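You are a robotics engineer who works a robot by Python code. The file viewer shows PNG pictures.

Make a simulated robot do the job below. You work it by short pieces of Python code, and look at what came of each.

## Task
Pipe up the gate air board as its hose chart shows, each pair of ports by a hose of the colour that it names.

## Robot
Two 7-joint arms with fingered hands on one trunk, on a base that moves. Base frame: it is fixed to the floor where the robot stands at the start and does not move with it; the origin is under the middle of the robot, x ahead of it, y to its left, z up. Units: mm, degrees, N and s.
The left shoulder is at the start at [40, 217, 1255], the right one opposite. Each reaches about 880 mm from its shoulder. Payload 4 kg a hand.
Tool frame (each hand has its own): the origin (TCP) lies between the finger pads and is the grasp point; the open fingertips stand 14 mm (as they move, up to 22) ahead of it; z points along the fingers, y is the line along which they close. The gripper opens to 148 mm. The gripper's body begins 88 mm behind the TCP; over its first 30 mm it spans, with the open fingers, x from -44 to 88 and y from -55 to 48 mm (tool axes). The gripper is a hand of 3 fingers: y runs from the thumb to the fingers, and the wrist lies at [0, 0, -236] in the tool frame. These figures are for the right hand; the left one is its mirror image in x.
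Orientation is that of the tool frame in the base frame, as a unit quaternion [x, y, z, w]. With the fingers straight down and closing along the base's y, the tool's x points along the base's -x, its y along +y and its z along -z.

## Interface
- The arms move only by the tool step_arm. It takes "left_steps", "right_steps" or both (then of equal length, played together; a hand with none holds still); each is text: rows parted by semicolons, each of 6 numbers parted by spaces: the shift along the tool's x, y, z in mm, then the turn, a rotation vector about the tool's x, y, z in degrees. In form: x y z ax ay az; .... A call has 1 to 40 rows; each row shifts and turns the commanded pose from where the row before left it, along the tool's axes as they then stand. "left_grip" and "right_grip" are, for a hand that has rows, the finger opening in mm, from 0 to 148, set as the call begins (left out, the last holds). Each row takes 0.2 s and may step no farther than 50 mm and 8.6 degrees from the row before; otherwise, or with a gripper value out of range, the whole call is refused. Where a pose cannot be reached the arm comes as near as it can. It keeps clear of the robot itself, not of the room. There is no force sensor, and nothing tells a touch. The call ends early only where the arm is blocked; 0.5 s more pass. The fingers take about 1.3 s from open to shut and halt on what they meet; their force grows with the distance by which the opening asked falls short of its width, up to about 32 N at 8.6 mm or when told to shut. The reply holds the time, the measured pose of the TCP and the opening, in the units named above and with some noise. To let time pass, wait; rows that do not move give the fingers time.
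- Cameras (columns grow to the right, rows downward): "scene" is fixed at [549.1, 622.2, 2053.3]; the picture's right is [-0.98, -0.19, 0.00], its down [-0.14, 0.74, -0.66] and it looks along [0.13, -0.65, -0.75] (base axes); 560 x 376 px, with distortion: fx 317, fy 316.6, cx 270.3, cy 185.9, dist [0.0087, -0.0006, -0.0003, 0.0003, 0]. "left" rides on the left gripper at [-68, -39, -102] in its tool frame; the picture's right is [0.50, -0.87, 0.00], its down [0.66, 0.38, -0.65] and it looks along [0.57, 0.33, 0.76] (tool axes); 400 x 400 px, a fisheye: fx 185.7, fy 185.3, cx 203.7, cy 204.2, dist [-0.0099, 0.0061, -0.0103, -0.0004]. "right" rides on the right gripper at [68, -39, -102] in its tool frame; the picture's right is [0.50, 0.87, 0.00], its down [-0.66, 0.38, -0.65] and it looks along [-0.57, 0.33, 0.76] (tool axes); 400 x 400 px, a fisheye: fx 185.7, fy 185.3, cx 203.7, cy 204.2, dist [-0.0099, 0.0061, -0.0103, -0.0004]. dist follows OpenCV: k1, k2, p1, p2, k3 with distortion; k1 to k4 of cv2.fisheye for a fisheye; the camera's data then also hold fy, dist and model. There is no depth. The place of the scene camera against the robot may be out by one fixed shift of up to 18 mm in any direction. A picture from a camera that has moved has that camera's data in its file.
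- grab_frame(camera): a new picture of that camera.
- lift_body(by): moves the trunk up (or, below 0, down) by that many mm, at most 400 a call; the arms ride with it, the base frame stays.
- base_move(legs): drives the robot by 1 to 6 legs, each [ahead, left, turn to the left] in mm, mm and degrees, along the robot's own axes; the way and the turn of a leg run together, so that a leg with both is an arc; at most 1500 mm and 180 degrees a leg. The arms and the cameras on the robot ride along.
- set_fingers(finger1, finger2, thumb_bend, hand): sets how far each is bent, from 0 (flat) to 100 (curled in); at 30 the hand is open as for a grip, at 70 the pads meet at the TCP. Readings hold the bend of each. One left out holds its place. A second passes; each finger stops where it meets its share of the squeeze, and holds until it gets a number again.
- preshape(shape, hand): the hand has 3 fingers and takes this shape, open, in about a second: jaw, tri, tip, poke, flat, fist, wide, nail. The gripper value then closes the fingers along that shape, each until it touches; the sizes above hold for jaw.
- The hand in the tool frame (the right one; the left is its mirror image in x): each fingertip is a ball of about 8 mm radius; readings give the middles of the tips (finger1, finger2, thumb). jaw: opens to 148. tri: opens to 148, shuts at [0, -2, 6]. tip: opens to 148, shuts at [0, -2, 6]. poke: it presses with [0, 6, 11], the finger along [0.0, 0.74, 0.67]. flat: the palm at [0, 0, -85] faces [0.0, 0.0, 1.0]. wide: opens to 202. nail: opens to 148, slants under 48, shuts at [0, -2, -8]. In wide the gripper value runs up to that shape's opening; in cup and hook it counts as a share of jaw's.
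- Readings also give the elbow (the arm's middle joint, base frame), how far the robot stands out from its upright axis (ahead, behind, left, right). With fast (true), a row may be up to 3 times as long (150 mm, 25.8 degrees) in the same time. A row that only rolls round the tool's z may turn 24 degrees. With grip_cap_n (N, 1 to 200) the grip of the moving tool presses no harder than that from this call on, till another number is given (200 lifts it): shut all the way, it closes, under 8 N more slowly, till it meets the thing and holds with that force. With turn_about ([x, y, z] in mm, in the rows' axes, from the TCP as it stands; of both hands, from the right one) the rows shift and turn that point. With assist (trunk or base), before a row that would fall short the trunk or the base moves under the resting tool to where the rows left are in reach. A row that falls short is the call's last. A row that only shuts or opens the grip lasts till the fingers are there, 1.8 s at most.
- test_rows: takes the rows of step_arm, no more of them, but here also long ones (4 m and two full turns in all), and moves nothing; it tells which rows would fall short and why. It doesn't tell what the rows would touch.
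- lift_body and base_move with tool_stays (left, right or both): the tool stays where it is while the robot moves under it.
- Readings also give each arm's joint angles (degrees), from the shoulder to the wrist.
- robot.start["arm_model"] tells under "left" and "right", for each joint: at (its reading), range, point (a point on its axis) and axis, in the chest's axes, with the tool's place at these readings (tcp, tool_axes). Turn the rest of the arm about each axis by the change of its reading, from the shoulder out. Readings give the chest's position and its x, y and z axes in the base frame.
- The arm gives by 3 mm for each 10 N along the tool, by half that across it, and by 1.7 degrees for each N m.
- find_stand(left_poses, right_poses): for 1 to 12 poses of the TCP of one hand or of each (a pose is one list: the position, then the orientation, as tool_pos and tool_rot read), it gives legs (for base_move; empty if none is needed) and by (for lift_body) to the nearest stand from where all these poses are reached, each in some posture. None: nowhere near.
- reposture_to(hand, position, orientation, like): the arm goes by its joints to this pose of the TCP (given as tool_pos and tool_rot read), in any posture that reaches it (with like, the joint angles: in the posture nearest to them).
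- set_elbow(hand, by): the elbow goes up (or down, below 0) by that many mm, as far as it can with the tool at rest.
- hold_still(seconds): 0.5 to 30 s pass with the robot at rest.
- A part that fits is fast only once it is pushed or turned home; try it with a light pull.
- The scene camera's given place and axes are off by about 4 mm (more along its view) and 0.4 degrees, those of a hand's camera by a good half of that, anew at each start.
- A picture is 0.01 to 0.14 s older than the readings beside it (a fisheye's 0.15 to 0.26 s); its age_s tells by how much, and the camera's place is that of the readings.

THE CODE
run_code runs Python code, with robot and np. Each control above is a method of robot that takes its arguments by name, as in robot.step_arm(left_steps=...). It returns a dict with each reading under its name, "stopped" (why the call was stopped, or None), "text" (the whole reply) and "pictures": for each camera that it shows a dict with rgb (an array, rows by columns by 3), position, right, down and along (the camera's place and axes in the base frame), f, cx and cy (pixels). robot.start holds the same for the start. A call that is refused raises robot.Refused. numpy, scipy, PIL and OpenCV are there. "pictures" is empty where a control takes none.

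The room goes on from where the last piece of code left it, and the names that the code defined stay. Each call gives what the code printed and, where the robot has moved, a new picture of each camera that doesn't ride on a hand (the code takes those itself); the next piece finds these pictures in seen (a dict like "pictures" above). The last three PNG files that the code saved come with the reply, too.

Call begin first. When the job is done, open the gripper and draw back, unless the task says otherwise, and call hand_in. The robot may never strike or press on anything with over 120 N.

Request:
begin()

```text
The code runs in /workdir/runs/start0.
time: 0.0
left_tool_pos: [337.5, 184.8, 1497.8]
left_tool_rot: [0.0, 1.0, 0.0, -0.001]
left_finger_gap: 148.1
left_shape: jaw
left_bend: [30.0, 30.0, 30.0]
left_fingertips: [[-70.6, 40.1, 6.0], [71.3, 40.3, 5.7], [0.2, -81.2, 5.8]]
left_joint angles: [164.9, 22.1, -123.7, 70.0, -98.4, 159.7, -118.3]
left_elbow: [146.5, 331.3, 1587.8]
right_tool_pos: [358.0, -135.2, 1499.2]
right_tool_rot: [0.0, 1.0, 0.001, 0.0]
right_finger_gap: 148.0
right_shape: jaw
right_bend: [30.0, 30.0, 30.0]
right_fingertips: [[71.2, 40.5, 6.5], [-71.1, 40.8, 5.8], [-0.1, -82.6, 5.9]]
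right_joint angles: [160.9, 15.4, -121.5, 63.5, -95.4, 157.3, 65.5]
right_elbow: [173.5, -289.3, 1588.8]
trunk travel left (down, up): [-425.0, 81.0]
robot x, y, heading: [-0.5, -2.3, 0.1]
stands out: [441.0, 276.0, 413.0, 370.0]
chest position: [4.3, -0.3, 1254.7]
chest axes: [[1.0, 0.0, -0.0031], [0.0, 1.0, -0.0002], [0.0031, 0.0002, 1.0]]
at 0 s; pictures: scene
```

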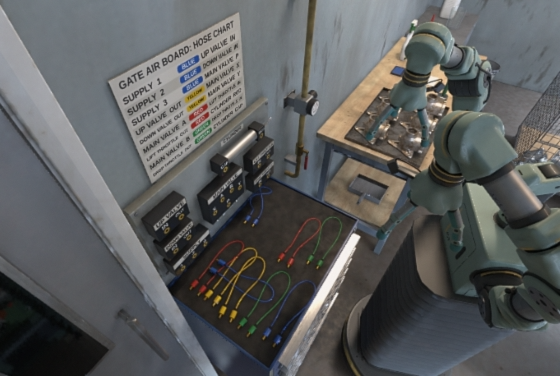

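```python
import json, cv2
from PIL import Image
def show(d,depth=0):
    for k,v in d.items():
        if isinstance(v,dict): print(' '*depth,k); show(v,depth+1)
        elif isinstance(v,np.ndarray) and v.size>20: print(' '*depth,k,v.shape)
        else: print(' '*depth,k,v)
show(robot.start)
for c in ['scene','left','right']:
    r=robot.grab_frame(camera=c)
    p=r['pictures'][c]
    Image.fromarray(p['rgb']).resize((p['rgb'].shape[1]*(3 if c=='scene' else 2),p['rgb'].shape[0]*(3 if c=='scene' else 2)),Image.LANCZOS).save(c+'.png')
show(r)
```

```text
stopped None
 text time: 0.0
left_tool_pos: [337.5, 184.8, 1497.8]
left_tool_rot: [0.0, 1.0, 0.0, -0.001]
left_finger_gap: 148.1
left_shape: jaw
left_bend: [30.0, 30.0, 30.0]
left_fingertips: [[-70.6, 40.1, 6.0], [71.3, 40.3, 5.7], [0.2, -81.2, 5.8]]
left_joint angles: [164.9, 22.1, -123.7, 70.0, -98.4, 159.7, -118.3]
left_elbow: [146.5, 331.3, 1587.8]
right_tool_pos: [358.0, -135.2, 1499.2]
right_tool_rot: [0.0, 1.0, 0.001, 0.0]
right_finger_gap: 148.0
right_shape: jaw
right_bend: [30.0, 30.0, 30.0]
right_fingertips: [[71.2, 40.5, 6.5], [-71.1, 40.8, 5.8], [-0.1, -82.6, 5.9]]
right_joint angles: [160.9, 15.4, -121.5, 63.5, -95.4, 157.3, 65.5]
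right_elbow: [173.5, -289.3, 1588.8]
trunk travel left (down, up): [-425.0, 81.0]
robot x, y, heading: [-0.5, -2.3, 0.1]
stands out: [441.0, 276.0, 413.0, 370.0]
chest position: [4.3, -0.3, 1254.7]
chest axes: [[1.0, 0.0, -0.0031], [0.0, 1.0, -0.0002], [0.0031, 0.0002, 1.0]]
 time 0.0
 left_tool_pos [337.5, 184.8, 1497.8]
 left_tool_rot [0.0, 1.0, 0.0, -0.001]
 left_finger_gap 148.1
 left_shape jaw
 left_bend [30.0, 30.0, 30.0]
 left_fingertips [[-70.6, 40.1, 6.0], [71.3, 40.3, 5.7], [0.2, -81.2, 5.8]]
 left_joint angles [164.9, 22.1, -123.7, 70.0, -98.4, 159.7, -118.3]
 left_elbow [146.5, 331.3, 1587.8]
 right_tool_pos [358.0, -135.2, 1499.2]
 right_tool_rot [0.0, 1.0, 0.001, 0.0]
 right_finger_gap 148.0
 right_shape jaw
 right_bend [30.0, 30.0, 30.0]
 right_fingertips [[71.2, 40.5, 6.5], [-71.1, 40.8, 5.8], [-0.1, -82.6, 5.9]]
 right_joint angles [160.9, 15.4, -121.5, 63.5, -95.4, 157.3, 65.5]
 right_elbow [173.5, -289.3, 1588.8]
 trunk travel left (down, up) [-425.0, 81.0]
 robot x, y, heading [-0.5, -2.3, 0.1]
 stands out [441.0, 276.0, 413.0, 370.0]
 chest position [4.3, -0.3, 1254.7]
 chest axes [[1.0, 0.0, -0.0031], [0.0, 1.0, -0.0002], [0.0031, 0.0002, 1.0]]
 pictures
  scene
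   position [ 549.1  622.2 2053.3]
   right [-0.9815 -0.1913  0.    ]
   down [-0.1441  0.7395 -0.6575]
   along [ 0.1258 -0.6454 -0.7534]
   f 317.0
   cx 270.3
   cy 185.9
   fy 316.6
   dist [ 0.0087 -0.0006 -0.0003  0.0003  0.    ]
   model radial
   age_s 0.113
   rgb (376, 560, 3)
  right
   position [ 290.6 -172.7 1600.4]
   right [-4.999e-01  8.661e-01  3.000e-04]
   down [0.656  0.3784 0.6531]
   along [ 0.5655  0.3267 -0.7573]
   f 185.7
   cx 203.7
   cy 204.2
   fy 185.3
   dist [-0.0099  0.0061 -0.0103 -0.0004]
   model fisheye
   age_s 0.235
   rgb (400, 400, 3)
  left
   position [ 406.7  145.6 1602.7]
   right [-0.5004 -0.8658  0.0013]
   down [-0.6542  0.379   0.6545]
   along [-0.5672  0.3267 -0.756 ]
   f 185.7
   cx 203.7
   cy 204.2
   fy 185.3
   dist [-0.0099  0.0061 -0.0103 -0.0004]
   model fisheye
   age_s 0.237
   rgb (400, 400, 3)
 arm_model
  left
   at [164.87, 22.1, -123.66, 69.97, -98.37, 159.66, -118.32]
   range [[-66.0, 170.0], [-23.0, 147.0], [-147.0, 147.0], [2.0, 144.0], [-164.0, 164.0], [-164.0, 164.0], [-172.0, 172.0]]
   point [[36.2, 146.1, 1.0], [36.2, 216.3, 1.0], [62.4, 257.5, 99.1], [142.0, 330.4, 332.7], [201.2, 296.0, 397.0], [326.0, 183.5, 483.2], [326.3, 183.5, 428.2]]
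   axis [[0.0, -1.0, -0.0002], [-0.9661, -0.0001, 0.258], [-0.2391, -0.376, -0.8952], [0.7504, 0.5136, -0.4161], [-0.6609, 0.5958, -0.4564], [-0.4136, 0.7622, 0.498], [-0.0052, 0.0001, 1.0]]
   slides [False, False, False, False, False, False, False]
   tcp [327.2, 183.4, 247.5]
   tool_axes [[-1.0, -0.0003, -0.0052], [-0.0003, 1.0, -0.0001], [0.0052, -0.0001, -1.0]]
  right
   at [160.9, 15.36, -121.46, 63.52, -95.4, 157.28, 65.5]
   range [[-66.0, 170.0], [-23.0, 147.0], [-147.0, 147.0], [2.0, 144.0], [-164.0, 164.0], [-164.0, 164.0], [-172.0, 172.0]]
   point [[36.2, -146.7, 0.9], [36.2, -216.9, 0.9], [70.4, -245.9, 100.8], [167.5, -288.9, 335.3], [225.8, -252.2, 399.0], [348.0, -135.4, 483.3], [348.3, -135.3, 428.3]]
   axis [[0.0, -1.0, -0.0002], [0.9459, 0.0001, -0.3244], [0.3128, -0.2651, 0.9121], [-0.762, 0.5032, 0.4076], [0.647, 0.618, 0.4466], [0.3623, 0.7888, -0.4965], [0.0062, 0.0019, -1.0]]
   slides [False, False, False, False, False, False, False]
   tcp [349.5, -135.0, 247.7]
   tool_axes [[-1.0, 0.0003, -0.0062], [0.0003, 1.0, 0.0019], [0.0062, 0.0019, -1.0]]
 stopped None
 text taken
 taken 
 pictures
  right
   position [ 290.6 -172.7 1600.4]
   right [-4.999e-01  8.661e-01  3.000e-04]
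   down [0.656  0.3784 0.6531]
   along [ 0.5655  0.3267 -0.7573]
   f 185.7
   cx 203.7
   cy 204.2
   fy 185.3
   dist [-0.0099  0.0061 -0.0103 -0.0004]
   model fisheye
   age_s 0.235
   rgb (400, 400, 3)
at 0 s; pictures: scene.png, left.png, right.png
```

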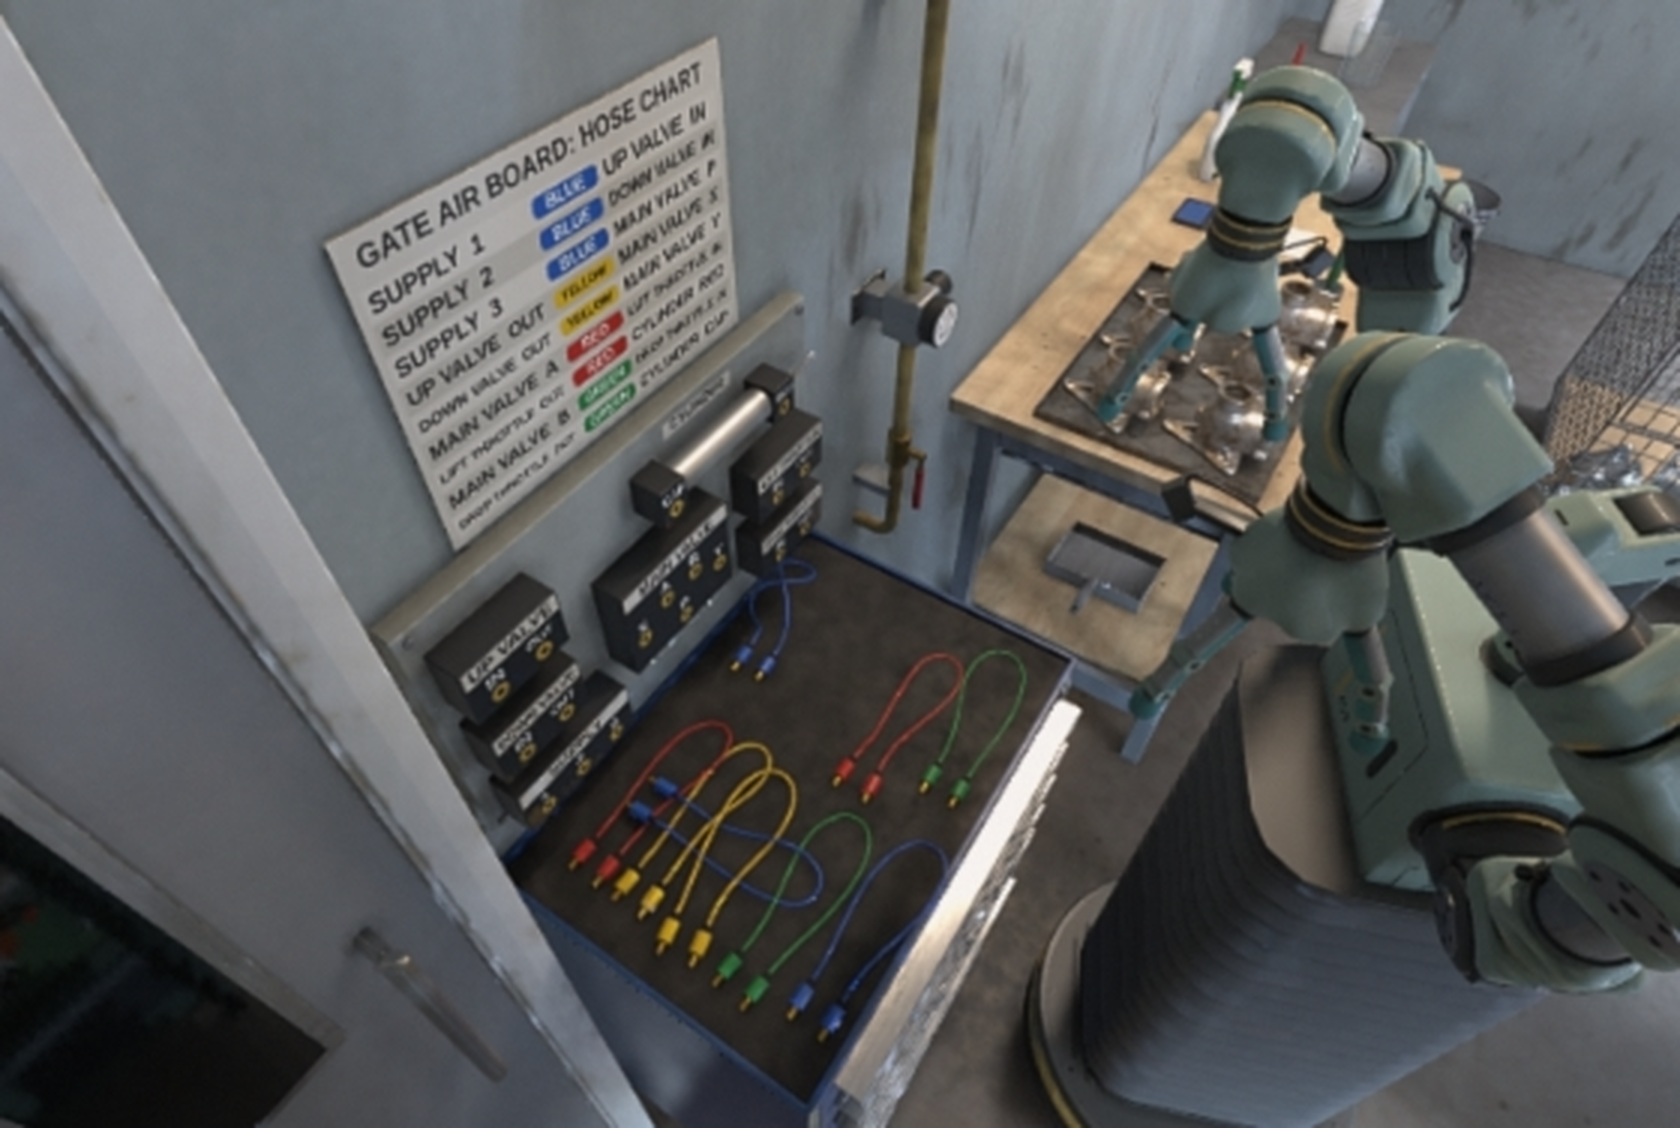

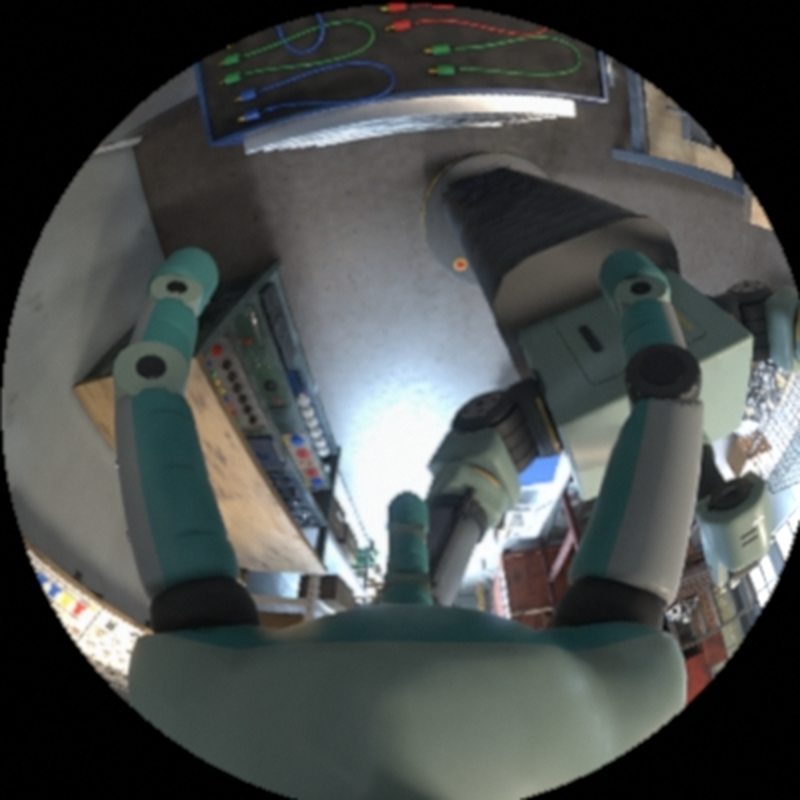

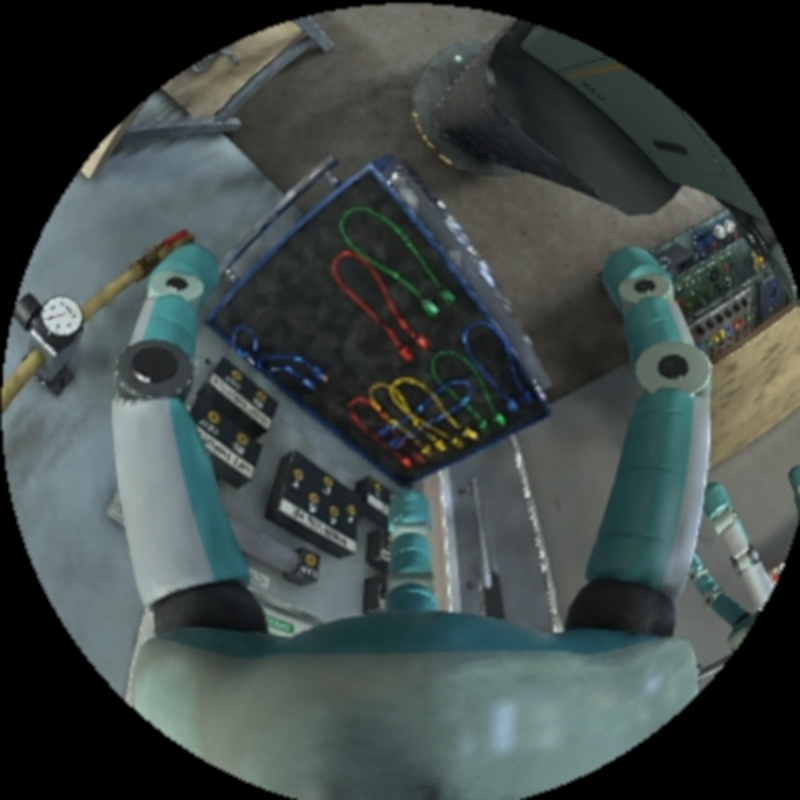

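```python
src = r'''
import numpy as np, cv2, time
from PIL import Image, ImageDraw
from scipy.spatial.transform import Rotation as Rot, Slerp
from scipy.optimize import least_squares
np.set_printoptions(precision=2,suppress=True,linewidth=160)
A=lambda *a: np.array(a[0] if len(a)==1 else a,float)
def unit(v): v=np.array(v,float); return v/np.linalg.norm(v)
def camR(p):
    M=np.array([p['right'],p['down'],p['along']],float).T
    u,s,vt=np.linalg.svd(M); return u@vt
def Kof(p): return np.array([[p['f'],0,p['cx']],[0,p.get('fy',p['f']),p['cy']],[0,0,1.]])
def proj(p,X):
    X=np.atleast_2d(np.array(X,float)); c=(X-np.array(p['position']))@camR(p)
    d=np.array(p['dist'],float)
    if p['model']=='fisheye':
        r=np.hypot(c[:,0],c[:,1])+1e-12; th=np.arctan2(r,c[:,2])
        td=th*(1+d[0]*th**2+d[1]*th**4+d[2]*th**6+d[3]*th**8)
        return np.stack([p['f']*td*c[:,0]/r+p['cx'],p['fy']*td*c[:,1]/r+p['cy']],1)
    return cv2.projectPoints(c,np.zeros(3),np.zeros(3),Kof(p),d)[0][:,0]
def ray(p,uv):
    d=np.array(p['dist'],float)
    if p['model']=='fisheye':
        x=(uv[0]-p['cx'])/p['f'];y=(uv[1]-p['cy'])/p['fy'];td=np.hypot(x,y)+1e-12;th=td
        for i in range(30): th=td/(1+d[0]*th**2+d[1]*th**4+d[2]*th**6+d[3]*th**8)
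        c=np.array([np.sin(th)*x/td,np.sin(th)*y/td,np.cos(th)])
    else:
        n=cv2.undistortPoints(np.array([[uv]],float),Kof(p),d)[0,0]; c=unit([n[0],n[1],1])
    return camR(p)@c
def tri(obs):
    M=np.zeros((3,3));b=np.zeros(3)
    for p,uv in obs:
        r=ray(p,uv);P=np.eye(3)-np.outer(r,r);M+=P;b+=P@np.array(p['position'])
    X=np.linalg.solve(M,b)
    return X,[float(np.round(np.linalg.norm(proj(p,X)[0]-np.array(uv)),1)) for p,uv in obs]
def onplane(p,uv,P0,n):
    r=ray(p,uv);o=np.array(p['position']);return o+r*((np.array(P0)-o)@n)/(r@np.array(n))
def onz(p,uv,z): return onplane(p,uv,[0,0,z],A(0,0,1))
def grab(c): return robot.grab_frame(camera=c)['pictures'][c]
def crop(p,name,box=None,s=3,marks=None,grid=None,gain=1.0):
    im=p['rgb'] if isinstance(p,dict) else p
    if box is None: box=(0,0,im.shape[1],im.shape[0])
    x0,y0,x1,y1=[int(v) for v in box]
    if gain!=1: im=(255*(im/255.)**(1/gain)).astype(np.uint8)
    I=Image.fromarray(im).crop((x0,y0,x1,y1)).resize(((x1-x0)*s,(y1-y0)*s),Image.BICUBIC)
    D=ImageDraw.Draw(I)
    if grid:
        for x in range((x0//grid+1)*grid,x1,grid):
            D.line([((x-x0+.5)*s,0),((x-x0+.5)*s,8)],fill='yellow');D.text(((x-x0+.5)*s+2,8),str(x),fill='yellow')
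        for y in range((y0//grid+1)*grid,y1,grid):
            D.line([(0,(y-y0+.5)*s),(8,(y-y0+.5)*s)],fill='yellow');D.text((10,(y-y0+.5)*s-5),str(y),fill='yellow')
    if marks is not None:
        for m in marks:
            x=(m[0]-x0+.5)*s;y=(m[1]-y0+.5)*s;D.line([(x-5,y),(x+5,y)],fill='magenta');D.line([(x,y-5),(x,y+5)],fill='magenta')
    if name: I.save(name)
    return I
def ortho(p,O,ex,ey,w,h,res):
    # picture of the plane through O (top left), ex right, ey down; res mm per px
    u,v=np.meshgrid(np.arange(int(w/res))*res,np.arange(int(h/res))*res)
    X=A(O)+u[...,None]*A(ex)+v[...,None]*A(ey)
    q=proj(p,X.reshape(-1,3)).reshape(u.shape+(2,)).astype(np.float32)
    return cv2.remap(p['rgb'],q[...,0],q[...,1],cv2.INTER_CUBIC)
'''
open('lib.py','w').write(src); exec(src)
S0=grab('scene');R0=grab('right');L0=grab('left')
f=lambda u,v,s:((u+.5)/s-.5,(v+.5)/s-.5)
pairs={'trayBR':((812,535),(210,322)),'trayFR':((1072,660),(376,168)),'trayFL':((810,1105),(548,410)),'trayBL':((503,862),(404,484)),
'Y':((719,563),(298,476)),'P':((686,612),(328,483)),'cap':((676,509),(311,560)),'red1':((845,770),(406,352)),'green':((960,790),(447,297))}
for k,(a,b) in pairs.items(): print(k,tri([(S0,f(*a,3)),(R0,f(*b,2))]))
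```

```text
trayBR (array([ 746.77, -365.05,  971.58]), [2.5, 2.8])
trayFR (array([ 344.15, -197.12,  965.26]), [1.0, 1.2])
trayFL (array([599.78, 404.67, 953.45]), [2.5, 1.5])
trayBL (array([1000.81,  228.51,  969.18]), [1.1, 0.7])
Y (array([ 803.94,  -87.08, 1204.89]), [2.7, 2.7])
P (array([ 829.39,  -25.93, 1178.61]), [2.3, 2.1])
cap (array([ 824.47,  -34.75, 1343.78]), [2.4, 2.3])
red1 (array([628.48,  26.12, 963.27]), [2.2, 2.1])
green (array([483.24,  29.54, 967.96]), [2.4, 2.4])
at 0 s; pictures: none, as the robot has not moved
```

```python
src2=r'''
ST={}
def upd(r):
    for k,v in r.items():
        if k not in('pictures','text'): ST[k]=v
    if r.get('stopped'): print('STOPPED:',r['stopped'])
    ST['text']=r.get('text')
    return r
def pose(h): return A(ST[h+'_tool_pos']),Rot.from_quat(ST[h+'_tool_rot'])
def rowstr(rows): return '; '.join(' '.join('%.3f'%v for v in r) for r in rows)
def grip(h,g,n=1,**kw):
    return upd(robot.step_arm(**{h+'_steps':rowstr([[0]*6]*n),h+'_grip':float(g)},**kw))
'''
open('lib2.py','w').write(src2); exec(src2)
upd(robot.start)
ims=[]
for sh in ['jaw','tip','nail']:
    upd(robot.preshape(shape=sh,hand='right'))
    row=[]
    for g in [60,40,20,0]:
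        r=grip('right',g)
        print(sh,g,ST['right_finger_gap'],ST['right_bend'],ST['right_fingertips'])
        row.append(grab('right')['rgb'])
    ims.append(np.hstack(row))
Image.fromarray(np.vstack(ims)).save('a.png')
print(r['text'])
```

```text
jaw 60 59.8 [54.0, 54.0, 53.0] [[31.7, 18.9, 5.3], [-31.4, 18.6, 6.3], [0.2, -38.2, 6.1]]
jaw 40 41.5 [60.0, 60.0, 59.0] [[24.5, 12.5, 4.8], [-24.1, 13.3, 4.4], [-0.1, -28.0, 6.2]]
jaw 20 18.3 [69.0, 69.0, 65.0] [[11.1, 5.7, 4.4], [-11.3, 5.9, 4.2], [0.2, -14.2, 5.2]]
jaw 0 0.0 [71.0, 71.0, 70.0] [[5.7, 3.4, 5.4], [-4.8, 2.9, 6.2], [0.3, -5.8, 5.0]]
tip 60 59.2 [54.0, 54.0, 54.0] [[31.9, 18.7, 5.2], [-32.1, 18.6, 5.9], [0.4, -37.6, 5.0]]
tip 40 39.2 [62.0, 62.0, 60.0] [[20.4, 12.0, 5.6], [-20.9, 12.6, 4.8], [-0.3, -24.6, 4.3]]
tip 20 19.6 [66.0, 66.0, 64.0] [[14.0, 7.7, 5.2], [-13.9, 7.9, 5.7], [0.0, -18.0, 4.5]]
tip 0 0.0 [71.0, 71.0, 70.0] [[6.0, 4.5, 5.8], [-4.5, 4.3, 6.0], [-0.6, -5.1, 5.3]]
nail 60 56.0 [56.0, 56.0, 44.0] [[32.4, 19.3, -0.5], [-31.6, 19.3, -0.8], [0.1, -38.5, -1.3]]
nail 40 40.1 [64.0, 64.0, 52.0] [[23.4, 12.7, -9.4], [-23.7, 13.0, -10.0], [-0.1, -27.8, -7.8]]
nail 20 19.2 [71.0, 71.0, 58.0] [[13.9, 7.5, -8.4], [-14.7, 7.6, -9.3], [0.0, -17.9, -8.4]]
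nail 0 0.2 [75.0, 75.0, 85.0] [[5.7, 3.5, -8.6], [-4.3, 3.6, -9.2], [-0.7, -6.0, -9.4]]
time: 23.0
left_tool_pos: [337.1, 184.8, 1497.8]
left_tool_rot: [0.0, 1.0, 0.0, -0.001]
left_finger_gap: 148.1
left_shape: jaw
left_bend: [30.0, 30.0, 30.0]
left_fingertips: [[-70.6, 40.1, 6.0], [71.3, 40.3, 5.7], [0.2, -81.2, 5.8]]
left_joint angles: [164.9, 22.1, -123.7, 70.0, -98.3, 159.7, -118.4]
left_elbow: [146.5, 331.3, 1587.8]
right_tool_pos: [356.9, -135.1, 1500.0]
right_tool_rot: [0.0, 1.0, 0.001, -0.001]
right_finger_gap: 0.2
right_shape: nail
right_bend: [75.0, 75.0, 85.0]
right_fingertips: [[5.7, 3.5, -8.6], [-4.3, 3.6, -9.2], [-0.7, -6.0, -9.4]]
right_joint angles: [161.2, 15.3, -121.8, 63.5, -95.4, 157.7, 65.0]
right_elbow: [172.1, -290.3, 1592.4]
right joints allow a turn about the tool's z of: [110.0, -230.0]
trunk travel left (down, up): [-425.0, 81.0]
robot x, y, heading: [-0.5, -2.3, 0.1]
stands out: [431.0, 276.0, 413.0, 369.0]
chest position: [4.3, -0.3, 1254.7]
chest axes: [[1.0, 0.0, -0.003], [0.0, 1.0, -0.0002], [0.003, 0.0002, 1.0]]
at 23 s; pictures: scene, a.png
```

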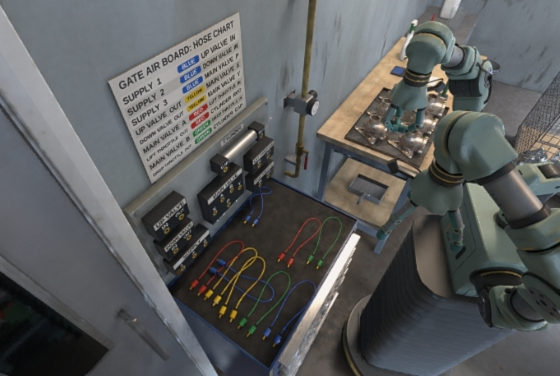

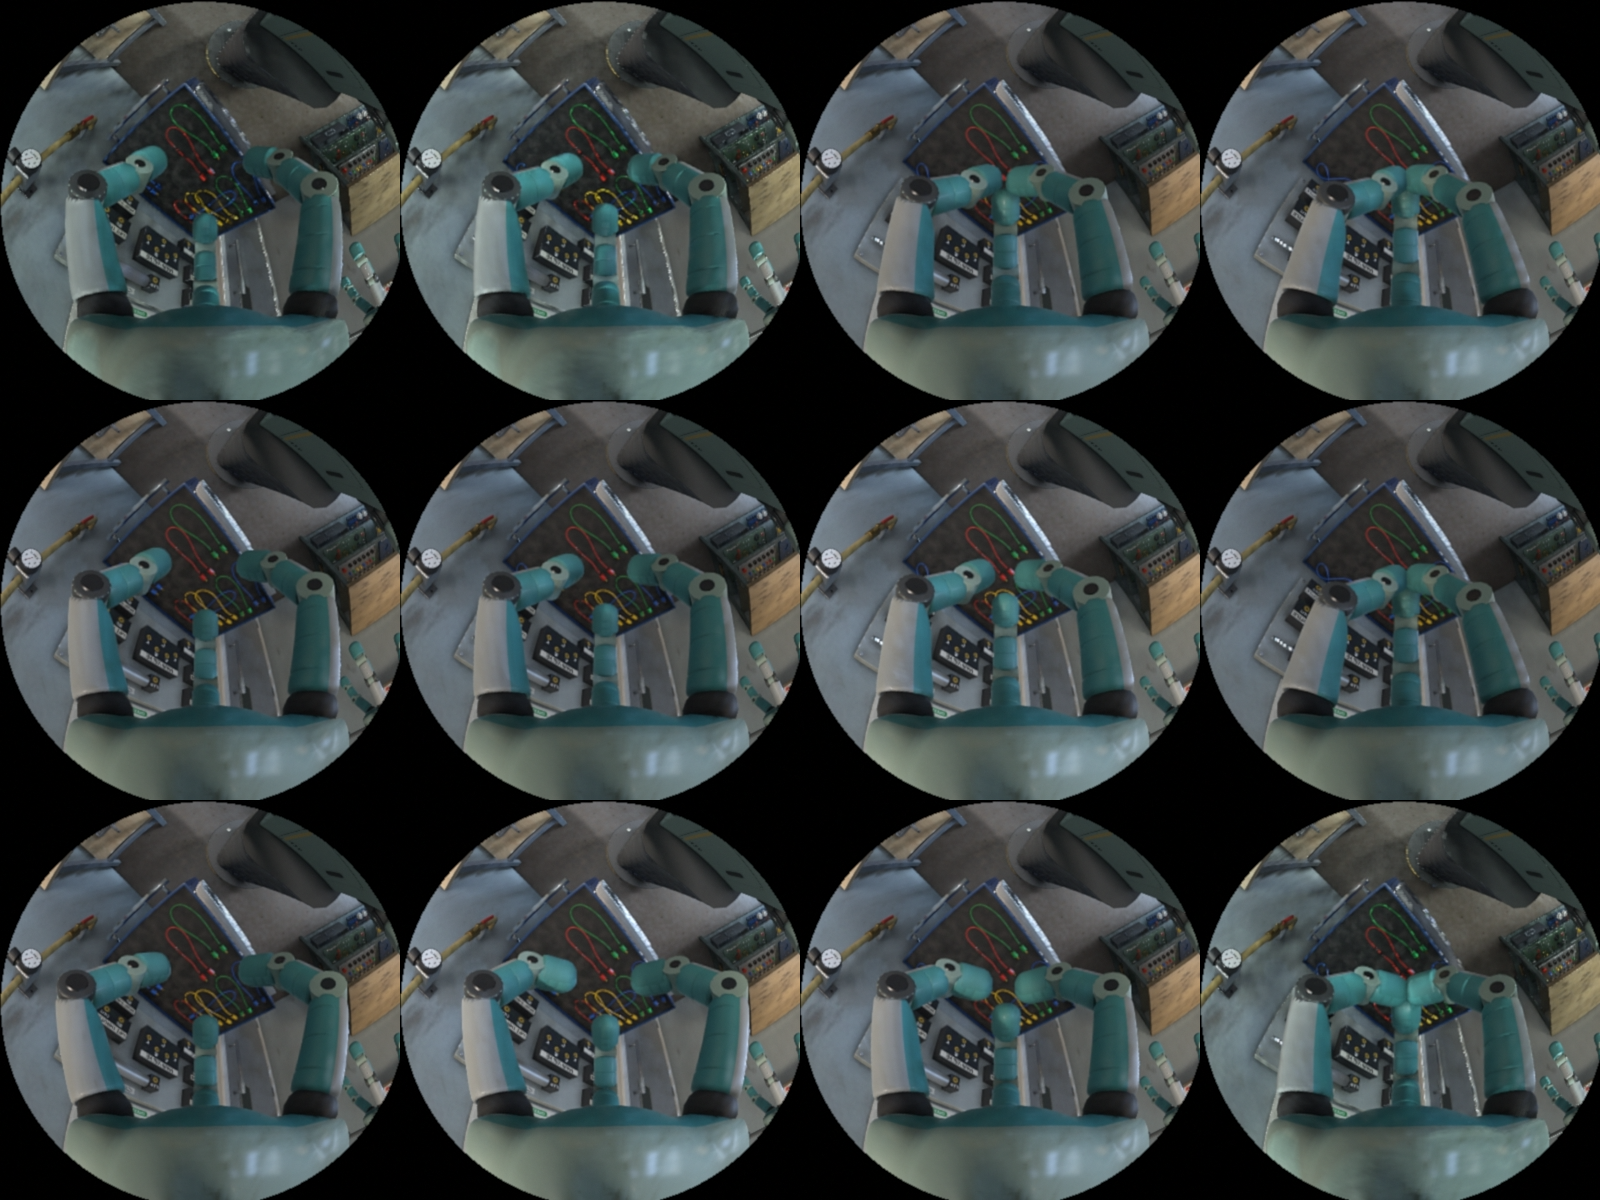

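```python
upd(robot.preshape(shape='jaw',hand='right'))
for uv in [(275,262),(330,440),(140,140),(200,310),(335,600)]:
    print(uv,onz(L0,f(*uv,2),0),onz(L0,f(*uv,2),900))
I=[ortho(p,(1500,1500,0),(0,-1,0),(-1,0,0),3000,3000,4) for p in (L0,R0)]
Image.fromarray(np.hstack(I)).save('a.png')
```

```text
(275, 262) [283.58 918.69   0.  ] [352.72 484.56 900.  ]
(330, 440) [-774.58 1390.21    0.  ] [-111.23  691.3   900.  ]
(140, 140) [1262.22 1086.46    0.  ] [781.8  558.12 900.  ]
(200, 310) [ 337.88 1433.13    0.  ] [376.53 710.12 900.  ]
(335, 600) [-3128.19  3260.71     0.  ] [-1143.16  1511.41   900.  ]
at 24 s; pictures: scene, a.png
```

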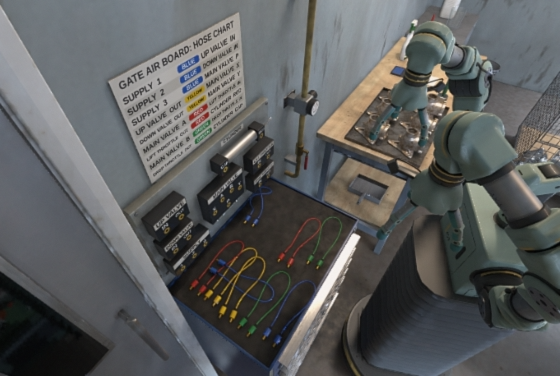

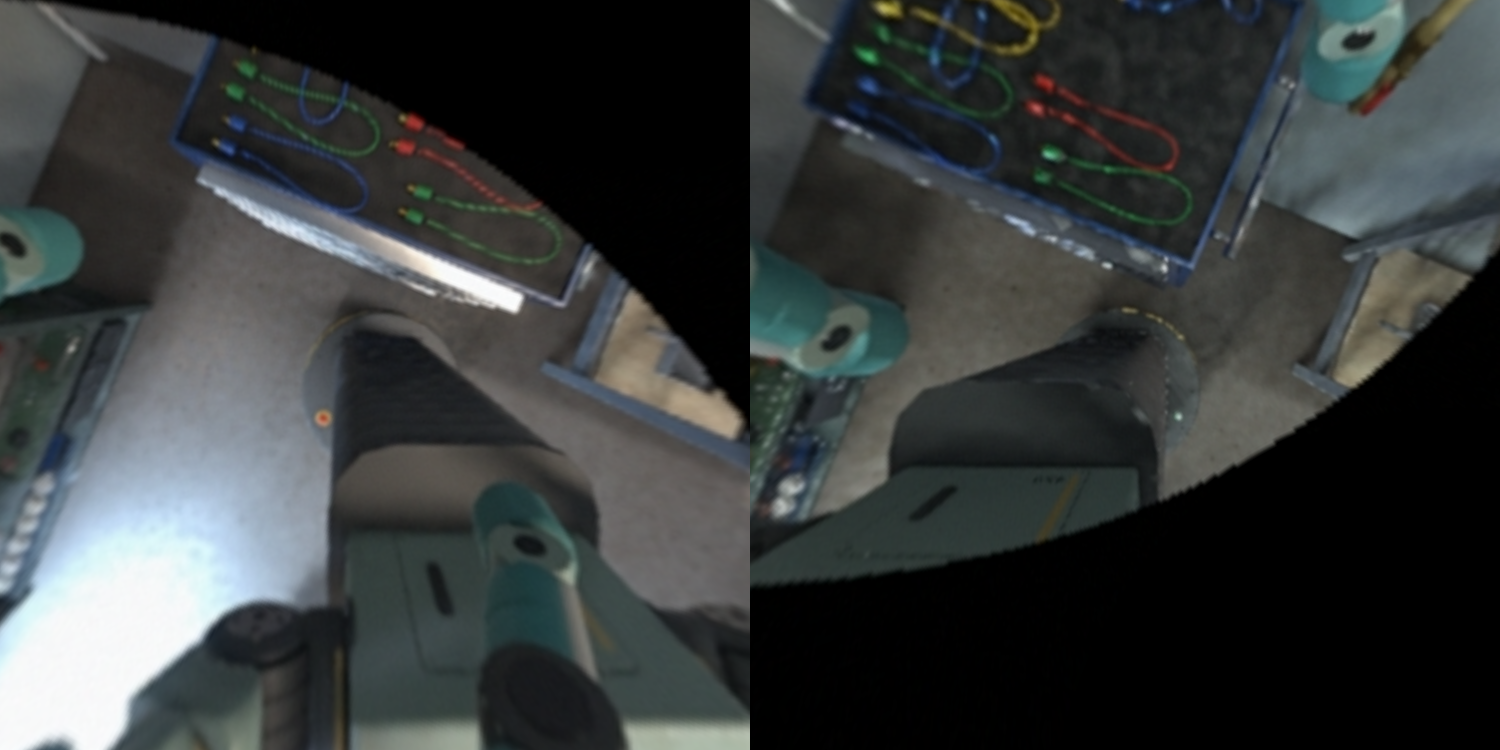

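```python
r=upd(robot.base_move(legs=[[0,0,-23.2],[-30,280,0]]))
print(r['text'])
```

```text
time: 28.3
left_tool_pos: [465.1, 306.2, 1498.1]
left_tool_rot: [0.202, 0.979, 0.0, 0.0]
left_finger_gap: 148.1
left_shape: jaw
left_bend: [30.0, 30.0, 30.0]
left_fingertips: [[-70.6, 40.1, 6.0], [71.3, 40.3, 5.7], [0.2, -81.2, 5.8]]
left_joint angles: [164.9, 22.1, -123.7, 70.0, -98.3, 159.7, -118.4]
left_elbow: [347.6, 515.8, 1588.2]
right_tool_pos: [357.9, 5.4, 1501.2]
right_tool_rot: [0.202, 0.979, 0.001, 0.0]
right_finger_gap: 146.1
right_shape: jaw
right_bend: [30.0, 30.0, 31.0]
right_fingertips: [[70.8, 41.3, 6.2], [-70.6, 41.2, 6.9], [-0.2, -82.0, 6.9]]
right_joint angles: [161.2, 15.2, -121.8, 63.4, -95.4, 157.7, 64.9]
right_elbow: [128.4, -61.3, 1590.6]
trunk travel left (down, up): [-425.0, 81.0]
robot x, y, heading: [81.8, 271.2, -23.5]
stands out: [440.0, 276.0, 412.0, 370.0]
chest position: [88.2, 269.7, 1254.6]
chest axes: [[0.9181, -0.3963, -0.0031], [0.3963, 0.9181, 0.0001], [0.0029, -0.0013, 1.0]]
at 28 s; pictures: scene
```

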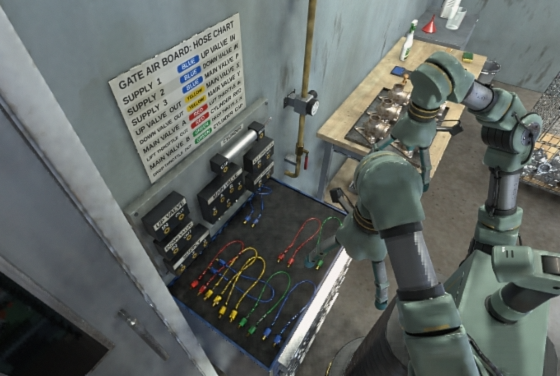

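```python
src3=r'''
HEAD=-23.3
RW=Rot.from_euler('z',-HEAD,degrees=True)   # base -> work frame (x into board, y left)
def toW(p):
    if p.get('W'): return p
    q=dict(p)
    for k in('position','right','down','along'): q[k]=RW.apply(np.array(p[k],float))
    q['W']=True; return q
def grab(c):
    p=toW(robot.grab_frame(camera=c)['pictures'][c]); p['cam']=c
    if c!='scene': p['pose']=pose(c); p['tips']=A(ST[c+'_fingertips'])
    return p
def pose(h): return RW.apply(A(ST[h+'_tool_pos'])),RW*Rot.from_quat(ST[h+'_tool_rot'])
def toB(P,R): return list(map(float,RW.inv().apply(P))),list(map(float,(RW.inv()*R).as_quat()))
CMD={}
def sync(h): CMD[h]=pose(h)
def mkrows(P0,R0,way,mm=40,deg=7.5):
    rows=[];Pc,Rc=P0,R0
    for P1,R1 in way:
        P1=A(P1);Pa,Ra=Pc,Rc
        rv=(Ra.inv()*R1).as_rotvec()
        n=max(1,int(np.ceil(max(np.linalg.norm(P1-Pa)/mm,np.degrees(np.linalg.norm(rv))/deg)-1e-9)))
        for i in range(1,n+1):
            Pn=Pa+(P1-Pa)*i/n;Rn=Ra*Rot.from_rotvec(rv*i/n)
            rows.append(list(Rc.inv().apply(Pn-Pc))+list((Rc.inv()*Rn).as_rotvec(degrees=True)))
            Pc,Rc=Pn,Rn
    return rows
def err(h):
    P,R=pose(h);Pc,Rc=CMD[h];return P-Pc,(R*Rc.inv()).as_rotvec(degrees=True)
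def path(h,way,mm=40,deg=7.5,g=None,quiet=False,**kw):
    rows=mkrows(*CMD[h],way,mm,deg)
    for i in range(0,len(rows),40):
        a={h+'_steps':rowstr(rows[i:i+40])}
        if g is not None and i==0: a[h+'_grip']=float(g)
        r=upd(robot.step_arm(**a,**kw))
        if r.get('stopped') or 'short' in r['text']:
            print('!!',[l for l in r['text'].split('\n') if not any(l.startswith(s) for s in('left_','right_','chest','stands','robot x','trunk','time'))]);sync(h);return False
    CMD[h]=(A(way[-1][0]),way[-1][1])
    e=err(h)
    if not quiet or np.linalg.norm(e[0])>5: print(h,'at',pose(h)[0],'err',e[0],e[1],'gap',ST[h+'_finger_gap'])
    return True
def go(h,P=None,R=None,**kw):
    return path(h,[(CMD[h][0] if P is None else P,CMD[h][1] if R is None else R)],**kw)
def rel(h,d,**kw): return go(h,CMD[h][0]+A(d),**kw)
def test(h,way):
    rows=mkrows(*CMD[h],way,200,30)
    return robot.test_rows(**{h+'_steps':rowstr(rows)})['text']
def RZ(a): return Rot.from_euler('z',a,degrees=True)
def RY(a): return Rot.from_euler('y',a,degrees=True)
def RX(a): return Rot.from_euler('x',a,degrees=True)
DOWN=Rot.from_quat([0,1,0,0])
AM=robot.start['arm_model']
def fk(h,q):
    m=AM[h];R=np.eye(3);T=np.zeros(3);pts=[];axs=[]
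    for i in range(7):
        p=A(m['point'][i]);a=unit(m['axis'][i])
        pts.append(R@p+T);axs.append(R@a)
        Ri=Rot.from_rotvec(a*np.radians(q[i]-m['at'][i])).as_matrix()
        T=T+R@(p-Ri@p);R=R@Ri
    C=RW.as_matrix()@A(ST['chest axes']).T;c=RW.apply(A(ST['chest position']))
    return C@(R@A(m['tcp'])+T)+c,Rot.from_matrix(C@R@A(m['tool_axes']).T),A(pts)@C.T+c,A(axs)@C.T
def joints(h): return A(ST[h+'_joint angles'])
'''
open('lib3.py','w').write(src3); exec(src3)
for h in('left','right'):
    sync(h);P,R,pts,axs=fk(h,joints(h));print(pose(h)[0],P,(R*pose(h)[1].inv()).as_rotvec(degrees=True));print(pts)
R1=grab('right');crop(R1,'a.png',s=2)
S0=toW(S0)
for k,(a,b) in pairs.items(): print(k,tri([(S0,f(*a,3)),(toW(R0),f(*b,2))]))
```

```text
[ 306.05  465.2  1498.1 ] [ 302.06  465.58 1501.07] [-0.03 -0.05 -0.08]
[[  10.65  428.66 1255.5 ]
 [  10.71  498.86 1255.51]
 [  37.2   540.03 1353.55]
 [ 117.5   612.86 1586.94]
 [ 176.89  578.4  1651.03]
 [ 301.91  465.8  1736.77]
 [ 301.97  465.77 1681.77]]
[ 326.58  146.53 1501.2 ] [ 322.83  147.6  1502.42] [-0.01 -0.14  0.04]
[[  10.41  135.86 1255.37]
 [  10.35   65.67 1255.37]
 [  44.35   36.93 1355.41]
 [ 141.1    -5.54 1590.16]
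 [ 199.53   30.98 1653.85]
 [ 322.32  147.25 1738.02]
 [ 322.39  147.34 1683.02]]
trayBR (array([830.26, -39.9 , 971.58]), [2.5, 2.8])
trayFR (array([394.05, -44.92, 965.26]), [1.0, 1.2])
trayFL (array([390.8 , 608.91, 953.45]), [2.5, 1.5])
trayBL (array([828.8 , 605.74, 969.18]), [1.1, 0.7])
Y (array([ 772.82,  238.02, 1204.89]), [2.7, 2.7])
P (array([ 772.  ,  304.25, 1178.61]), [2.3, 2.1])
cap (array([ 770.98,  294.2 , 1343.78]), [2.4, 2.3])
red1 (array([566.9 , 272.59, 963.27]), [2.2, 2.1])
green (array([432.15, 218.27, 967.96]), [2.4, 2.4])
at 28 s; pictures: a.png
```

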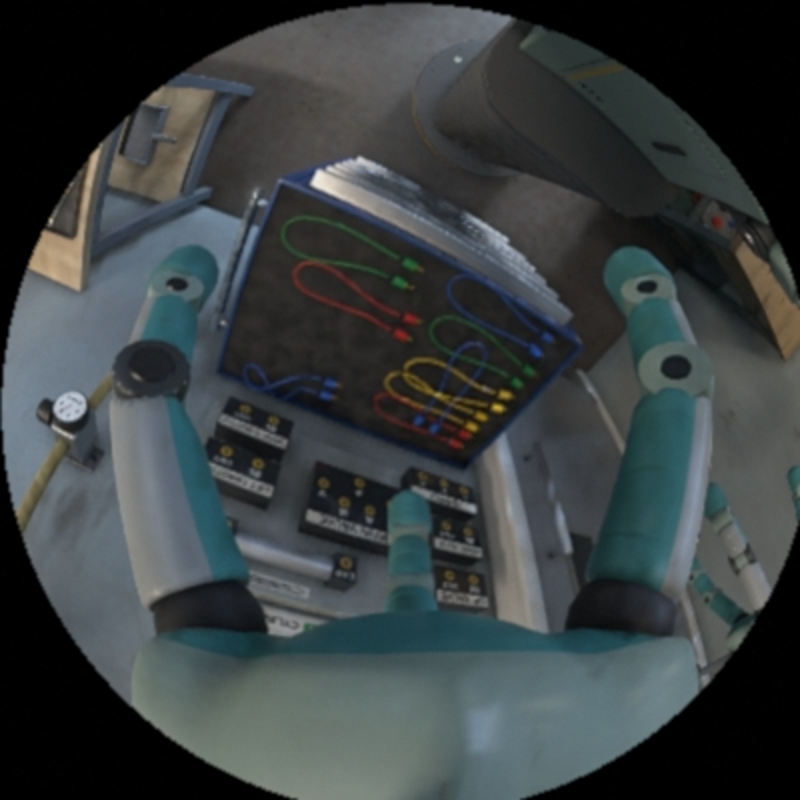

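```python
print(test('right',[(A(520,230,1150),DOWN)]))
```

```text
every row is in reach
right fingertips at the last pose, as now bent (base frame): [[520.0, 71.0, 1143.0], [651.0, 15.0, 1143.0], [537.0, -70.0, 1143.0]]
at 28 s; pictures: scene
```

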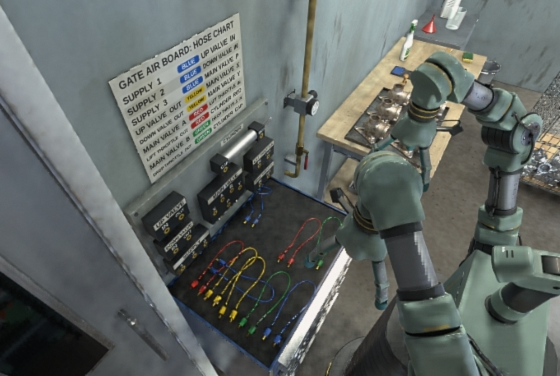

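```python
go('right',A(520,230,1250),DOWN,g=148)
V=[grab('right')]
go('right',A(540,250,1100),DOWN)
V.append(grab('right'))
print(ST['text'])
crop(V[0],'a.png',s=3,grid=20);crop(V[1],'b.png',s=3,grid=20)
```

```text
right at [ 522.61  226.05 1248.9 ] err [ 2.61 -3.95 -1.1 ] [ 0.02 -0.11 -0.02] gap 146.1
right at [ 540.99  249.1  1096.7 ] err [ 0.99 -0.9  -3.3 ] [ 0.    0.   -0.02] gap 146.1
time: 32.9
left_tool_pos: [465.7, 307.0, 1498.9]
left_tool_rot: [0.202, 0.979, -0.001, 0.0]
left_finger_gap: 148.1
left_shape: jaw
left_bend: [30.0, 30.0, 30.0]
left_fingertips: [[-70.6, 40.1, 6.0], [71.3, 40.3, 5.7], [0.2, -81.2, 5.8]]
left_joint angles: [165.1, 22.2, -123.6, 70.2, -98.3, 159.8, -118.2]
left_elbow: [350.4, 514.0, 1588.8]
right_tool_pos: [595.4, 14.8, 1096.7]
right_tool_rot: [0.202, 0.979, 0.0, 0.0]
right_finger_gap: 146.1
right_shape: jaw
right_bend: [30.0, 30.0, 31.0]
right_fingertips: [[70.8, 41.3, 6.2], [-70.6, 41.2, 6.9], [-0.2, -82.0, 6.9]]
right_joint angles: [106.8, 10.2, -105.3, 70.7, -101.8, 101.4, 115.9]
right_elbow: [343.5, -114.3, 1353.3]
right joints allow a turn about the tool's z of: [60.0, -280.0]
trunk travel left (down, up): [-425.0, 81.0]
robot x, y, heading: [81.8, 271.0, -23.5]
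stands out: [653.0, 276.0, 414.0, 327.0]
chest position: [89.6, 269.4, 1254.1]
chest axes: [[0.9181, -0.3964, -0.0043], [0.3964, 0.9181, -0.0006], [0.0042, -0.0012, 1.0]]
at 33 s; pictures: scene, a.png, b.png
```

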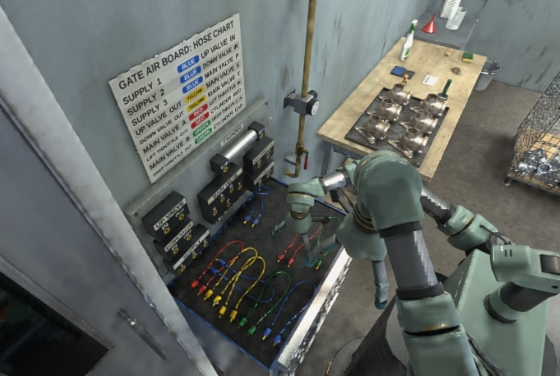

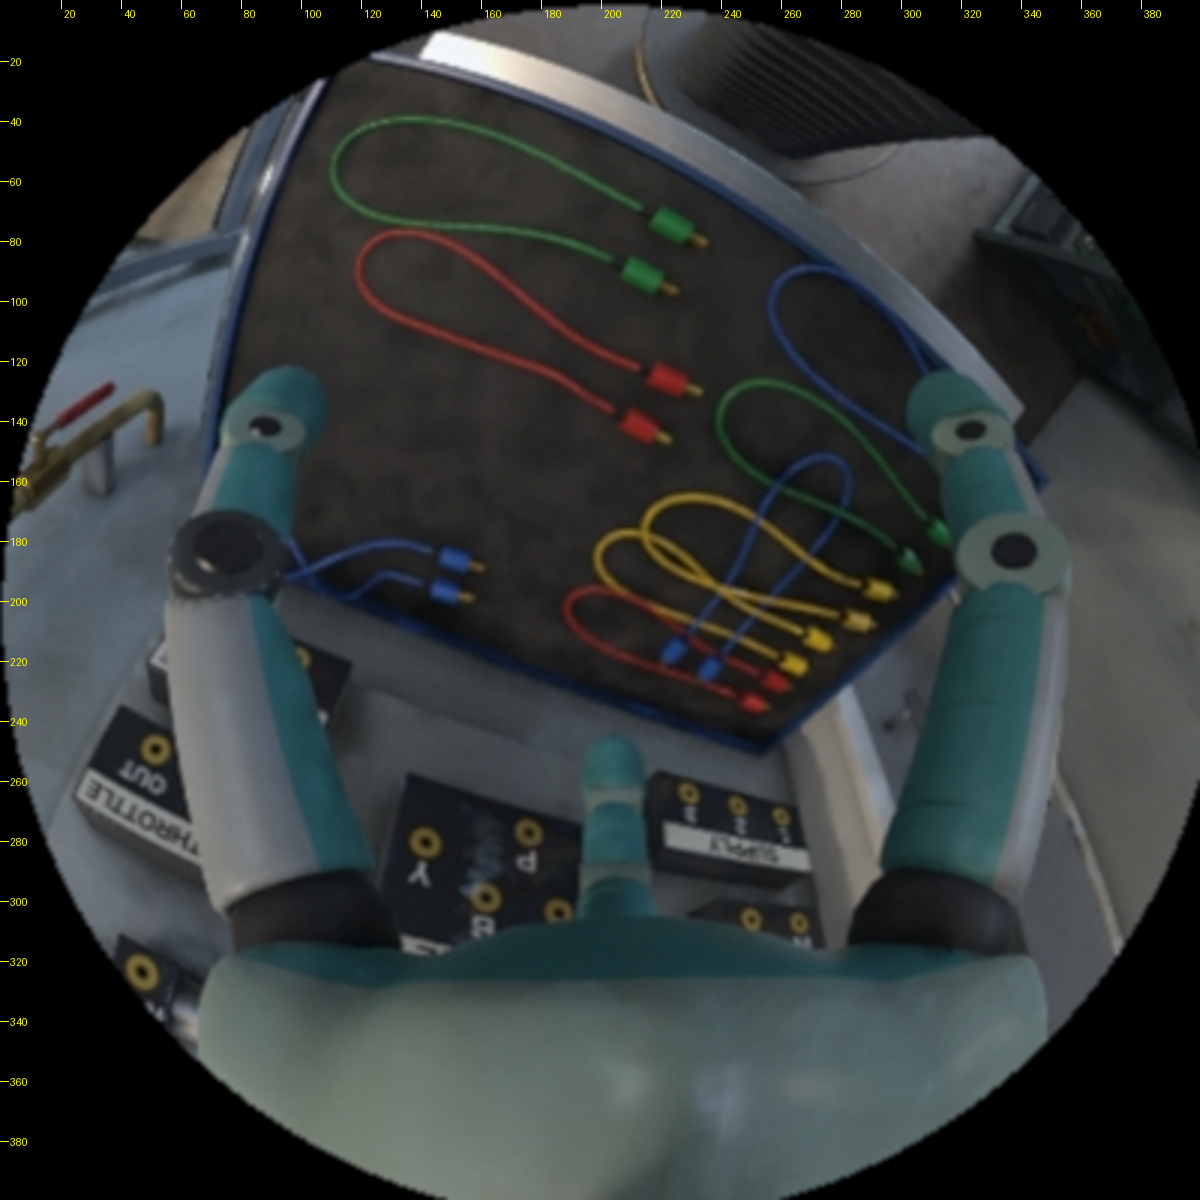

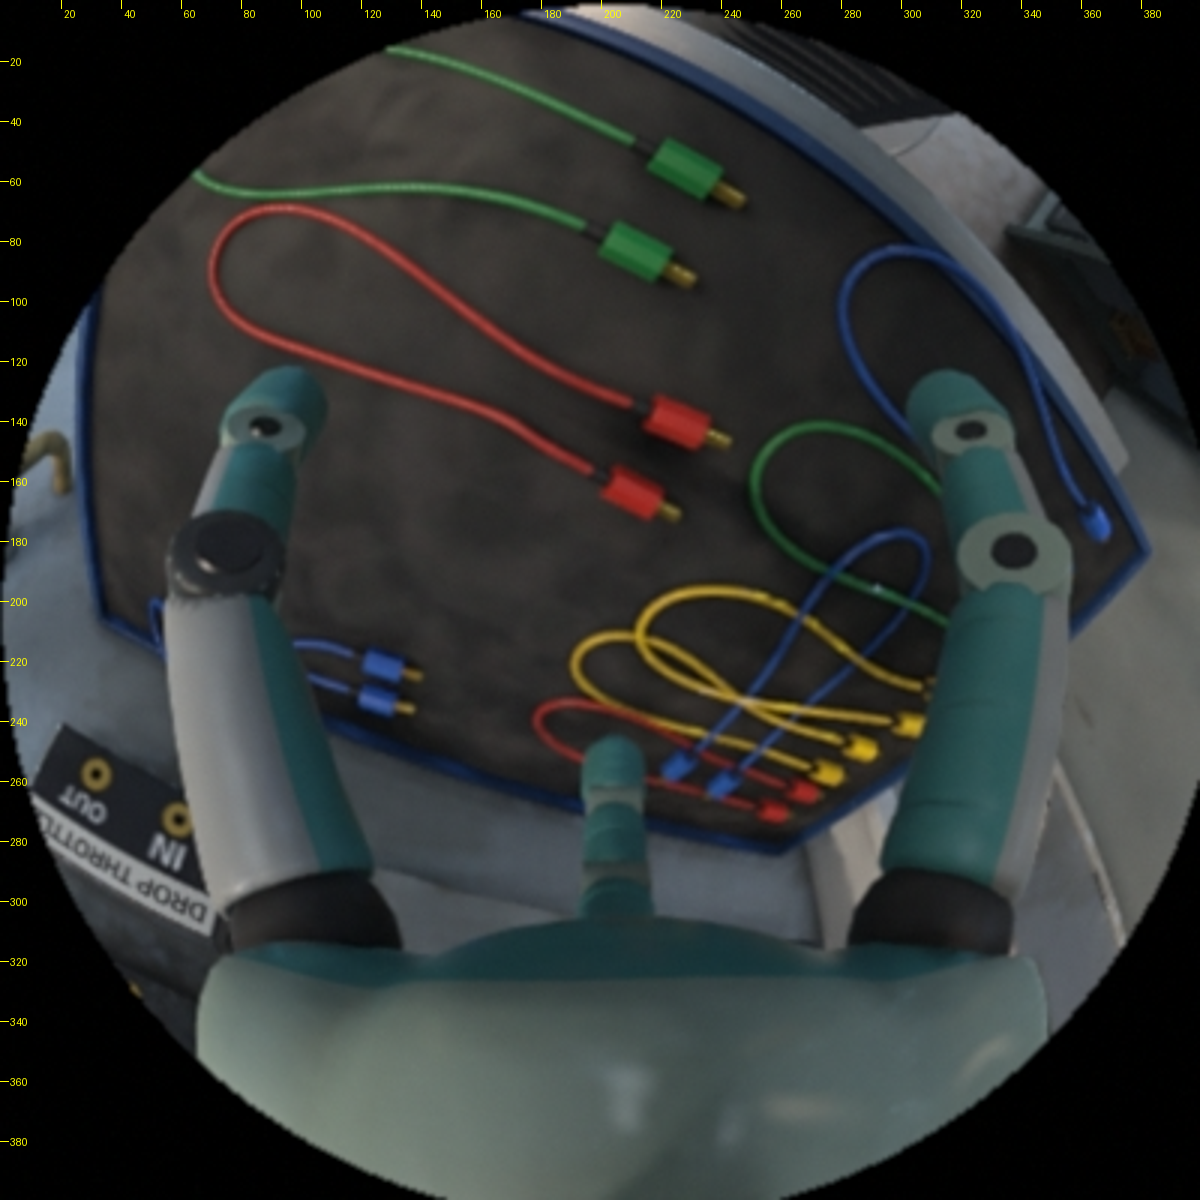

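```python
for i in range(3):
    upd(robot.hold_still(seconds=0.5));print(err('right'))
for a,b in [((668,380),(676,423)),((639,427),(632,492)),((671,226),(685,168)),((642,274),(635,252)),((454,559),(382,665))]:
    print(tri([(V[0],f(*a,3)),(V[1],f(*b,3))]))
go('right',A(530,290,1020),DOWN)
upd(robot.hold_still(seconds=0.5));print(err('right'))
V.append(grab('right'))
crop(V[2],'a.png',s=3,grid=20);crop(V[2],'b.png',(120,20,280,200),s=7,grid=10)
```

```text
(array([ 0.77, -0.89, -2.9 ]), array([ 0.11,  0.02, -0.02]))
(array([ 0.63, -0.83, -3.1 ]), array([ 0.  ,  0.  , -0.02]))
(array([ 0.59, -0.74, -3.1 ]), array([ 0.  ,  0.  , -0.02]))
(array([528.93, 270.87, 990.88]), [0.1, 0.2])
(array([574.2 , 277.88, 970.17]), [0.2, 0.3])
(array([438.41, 221.51, 960.25]), [0.3, 0.5])
(array([482.39, 228.96, 890.49]), [0.1, 0.1])
(array([752.57, 202.57, 969.38]), [0.3, 0.4])
right at [ 530.53  290.33 1015.4 ] err [ 0.53  0.33 -4.6 ] [ 0.    0.   -0.02] gap 146.1
(array([ 0.59,  0.68, -4.7 ]), array([ 0.  ,  0.  , -0.02]))
at 36 s; pictures: scene, a.png, b.png
```

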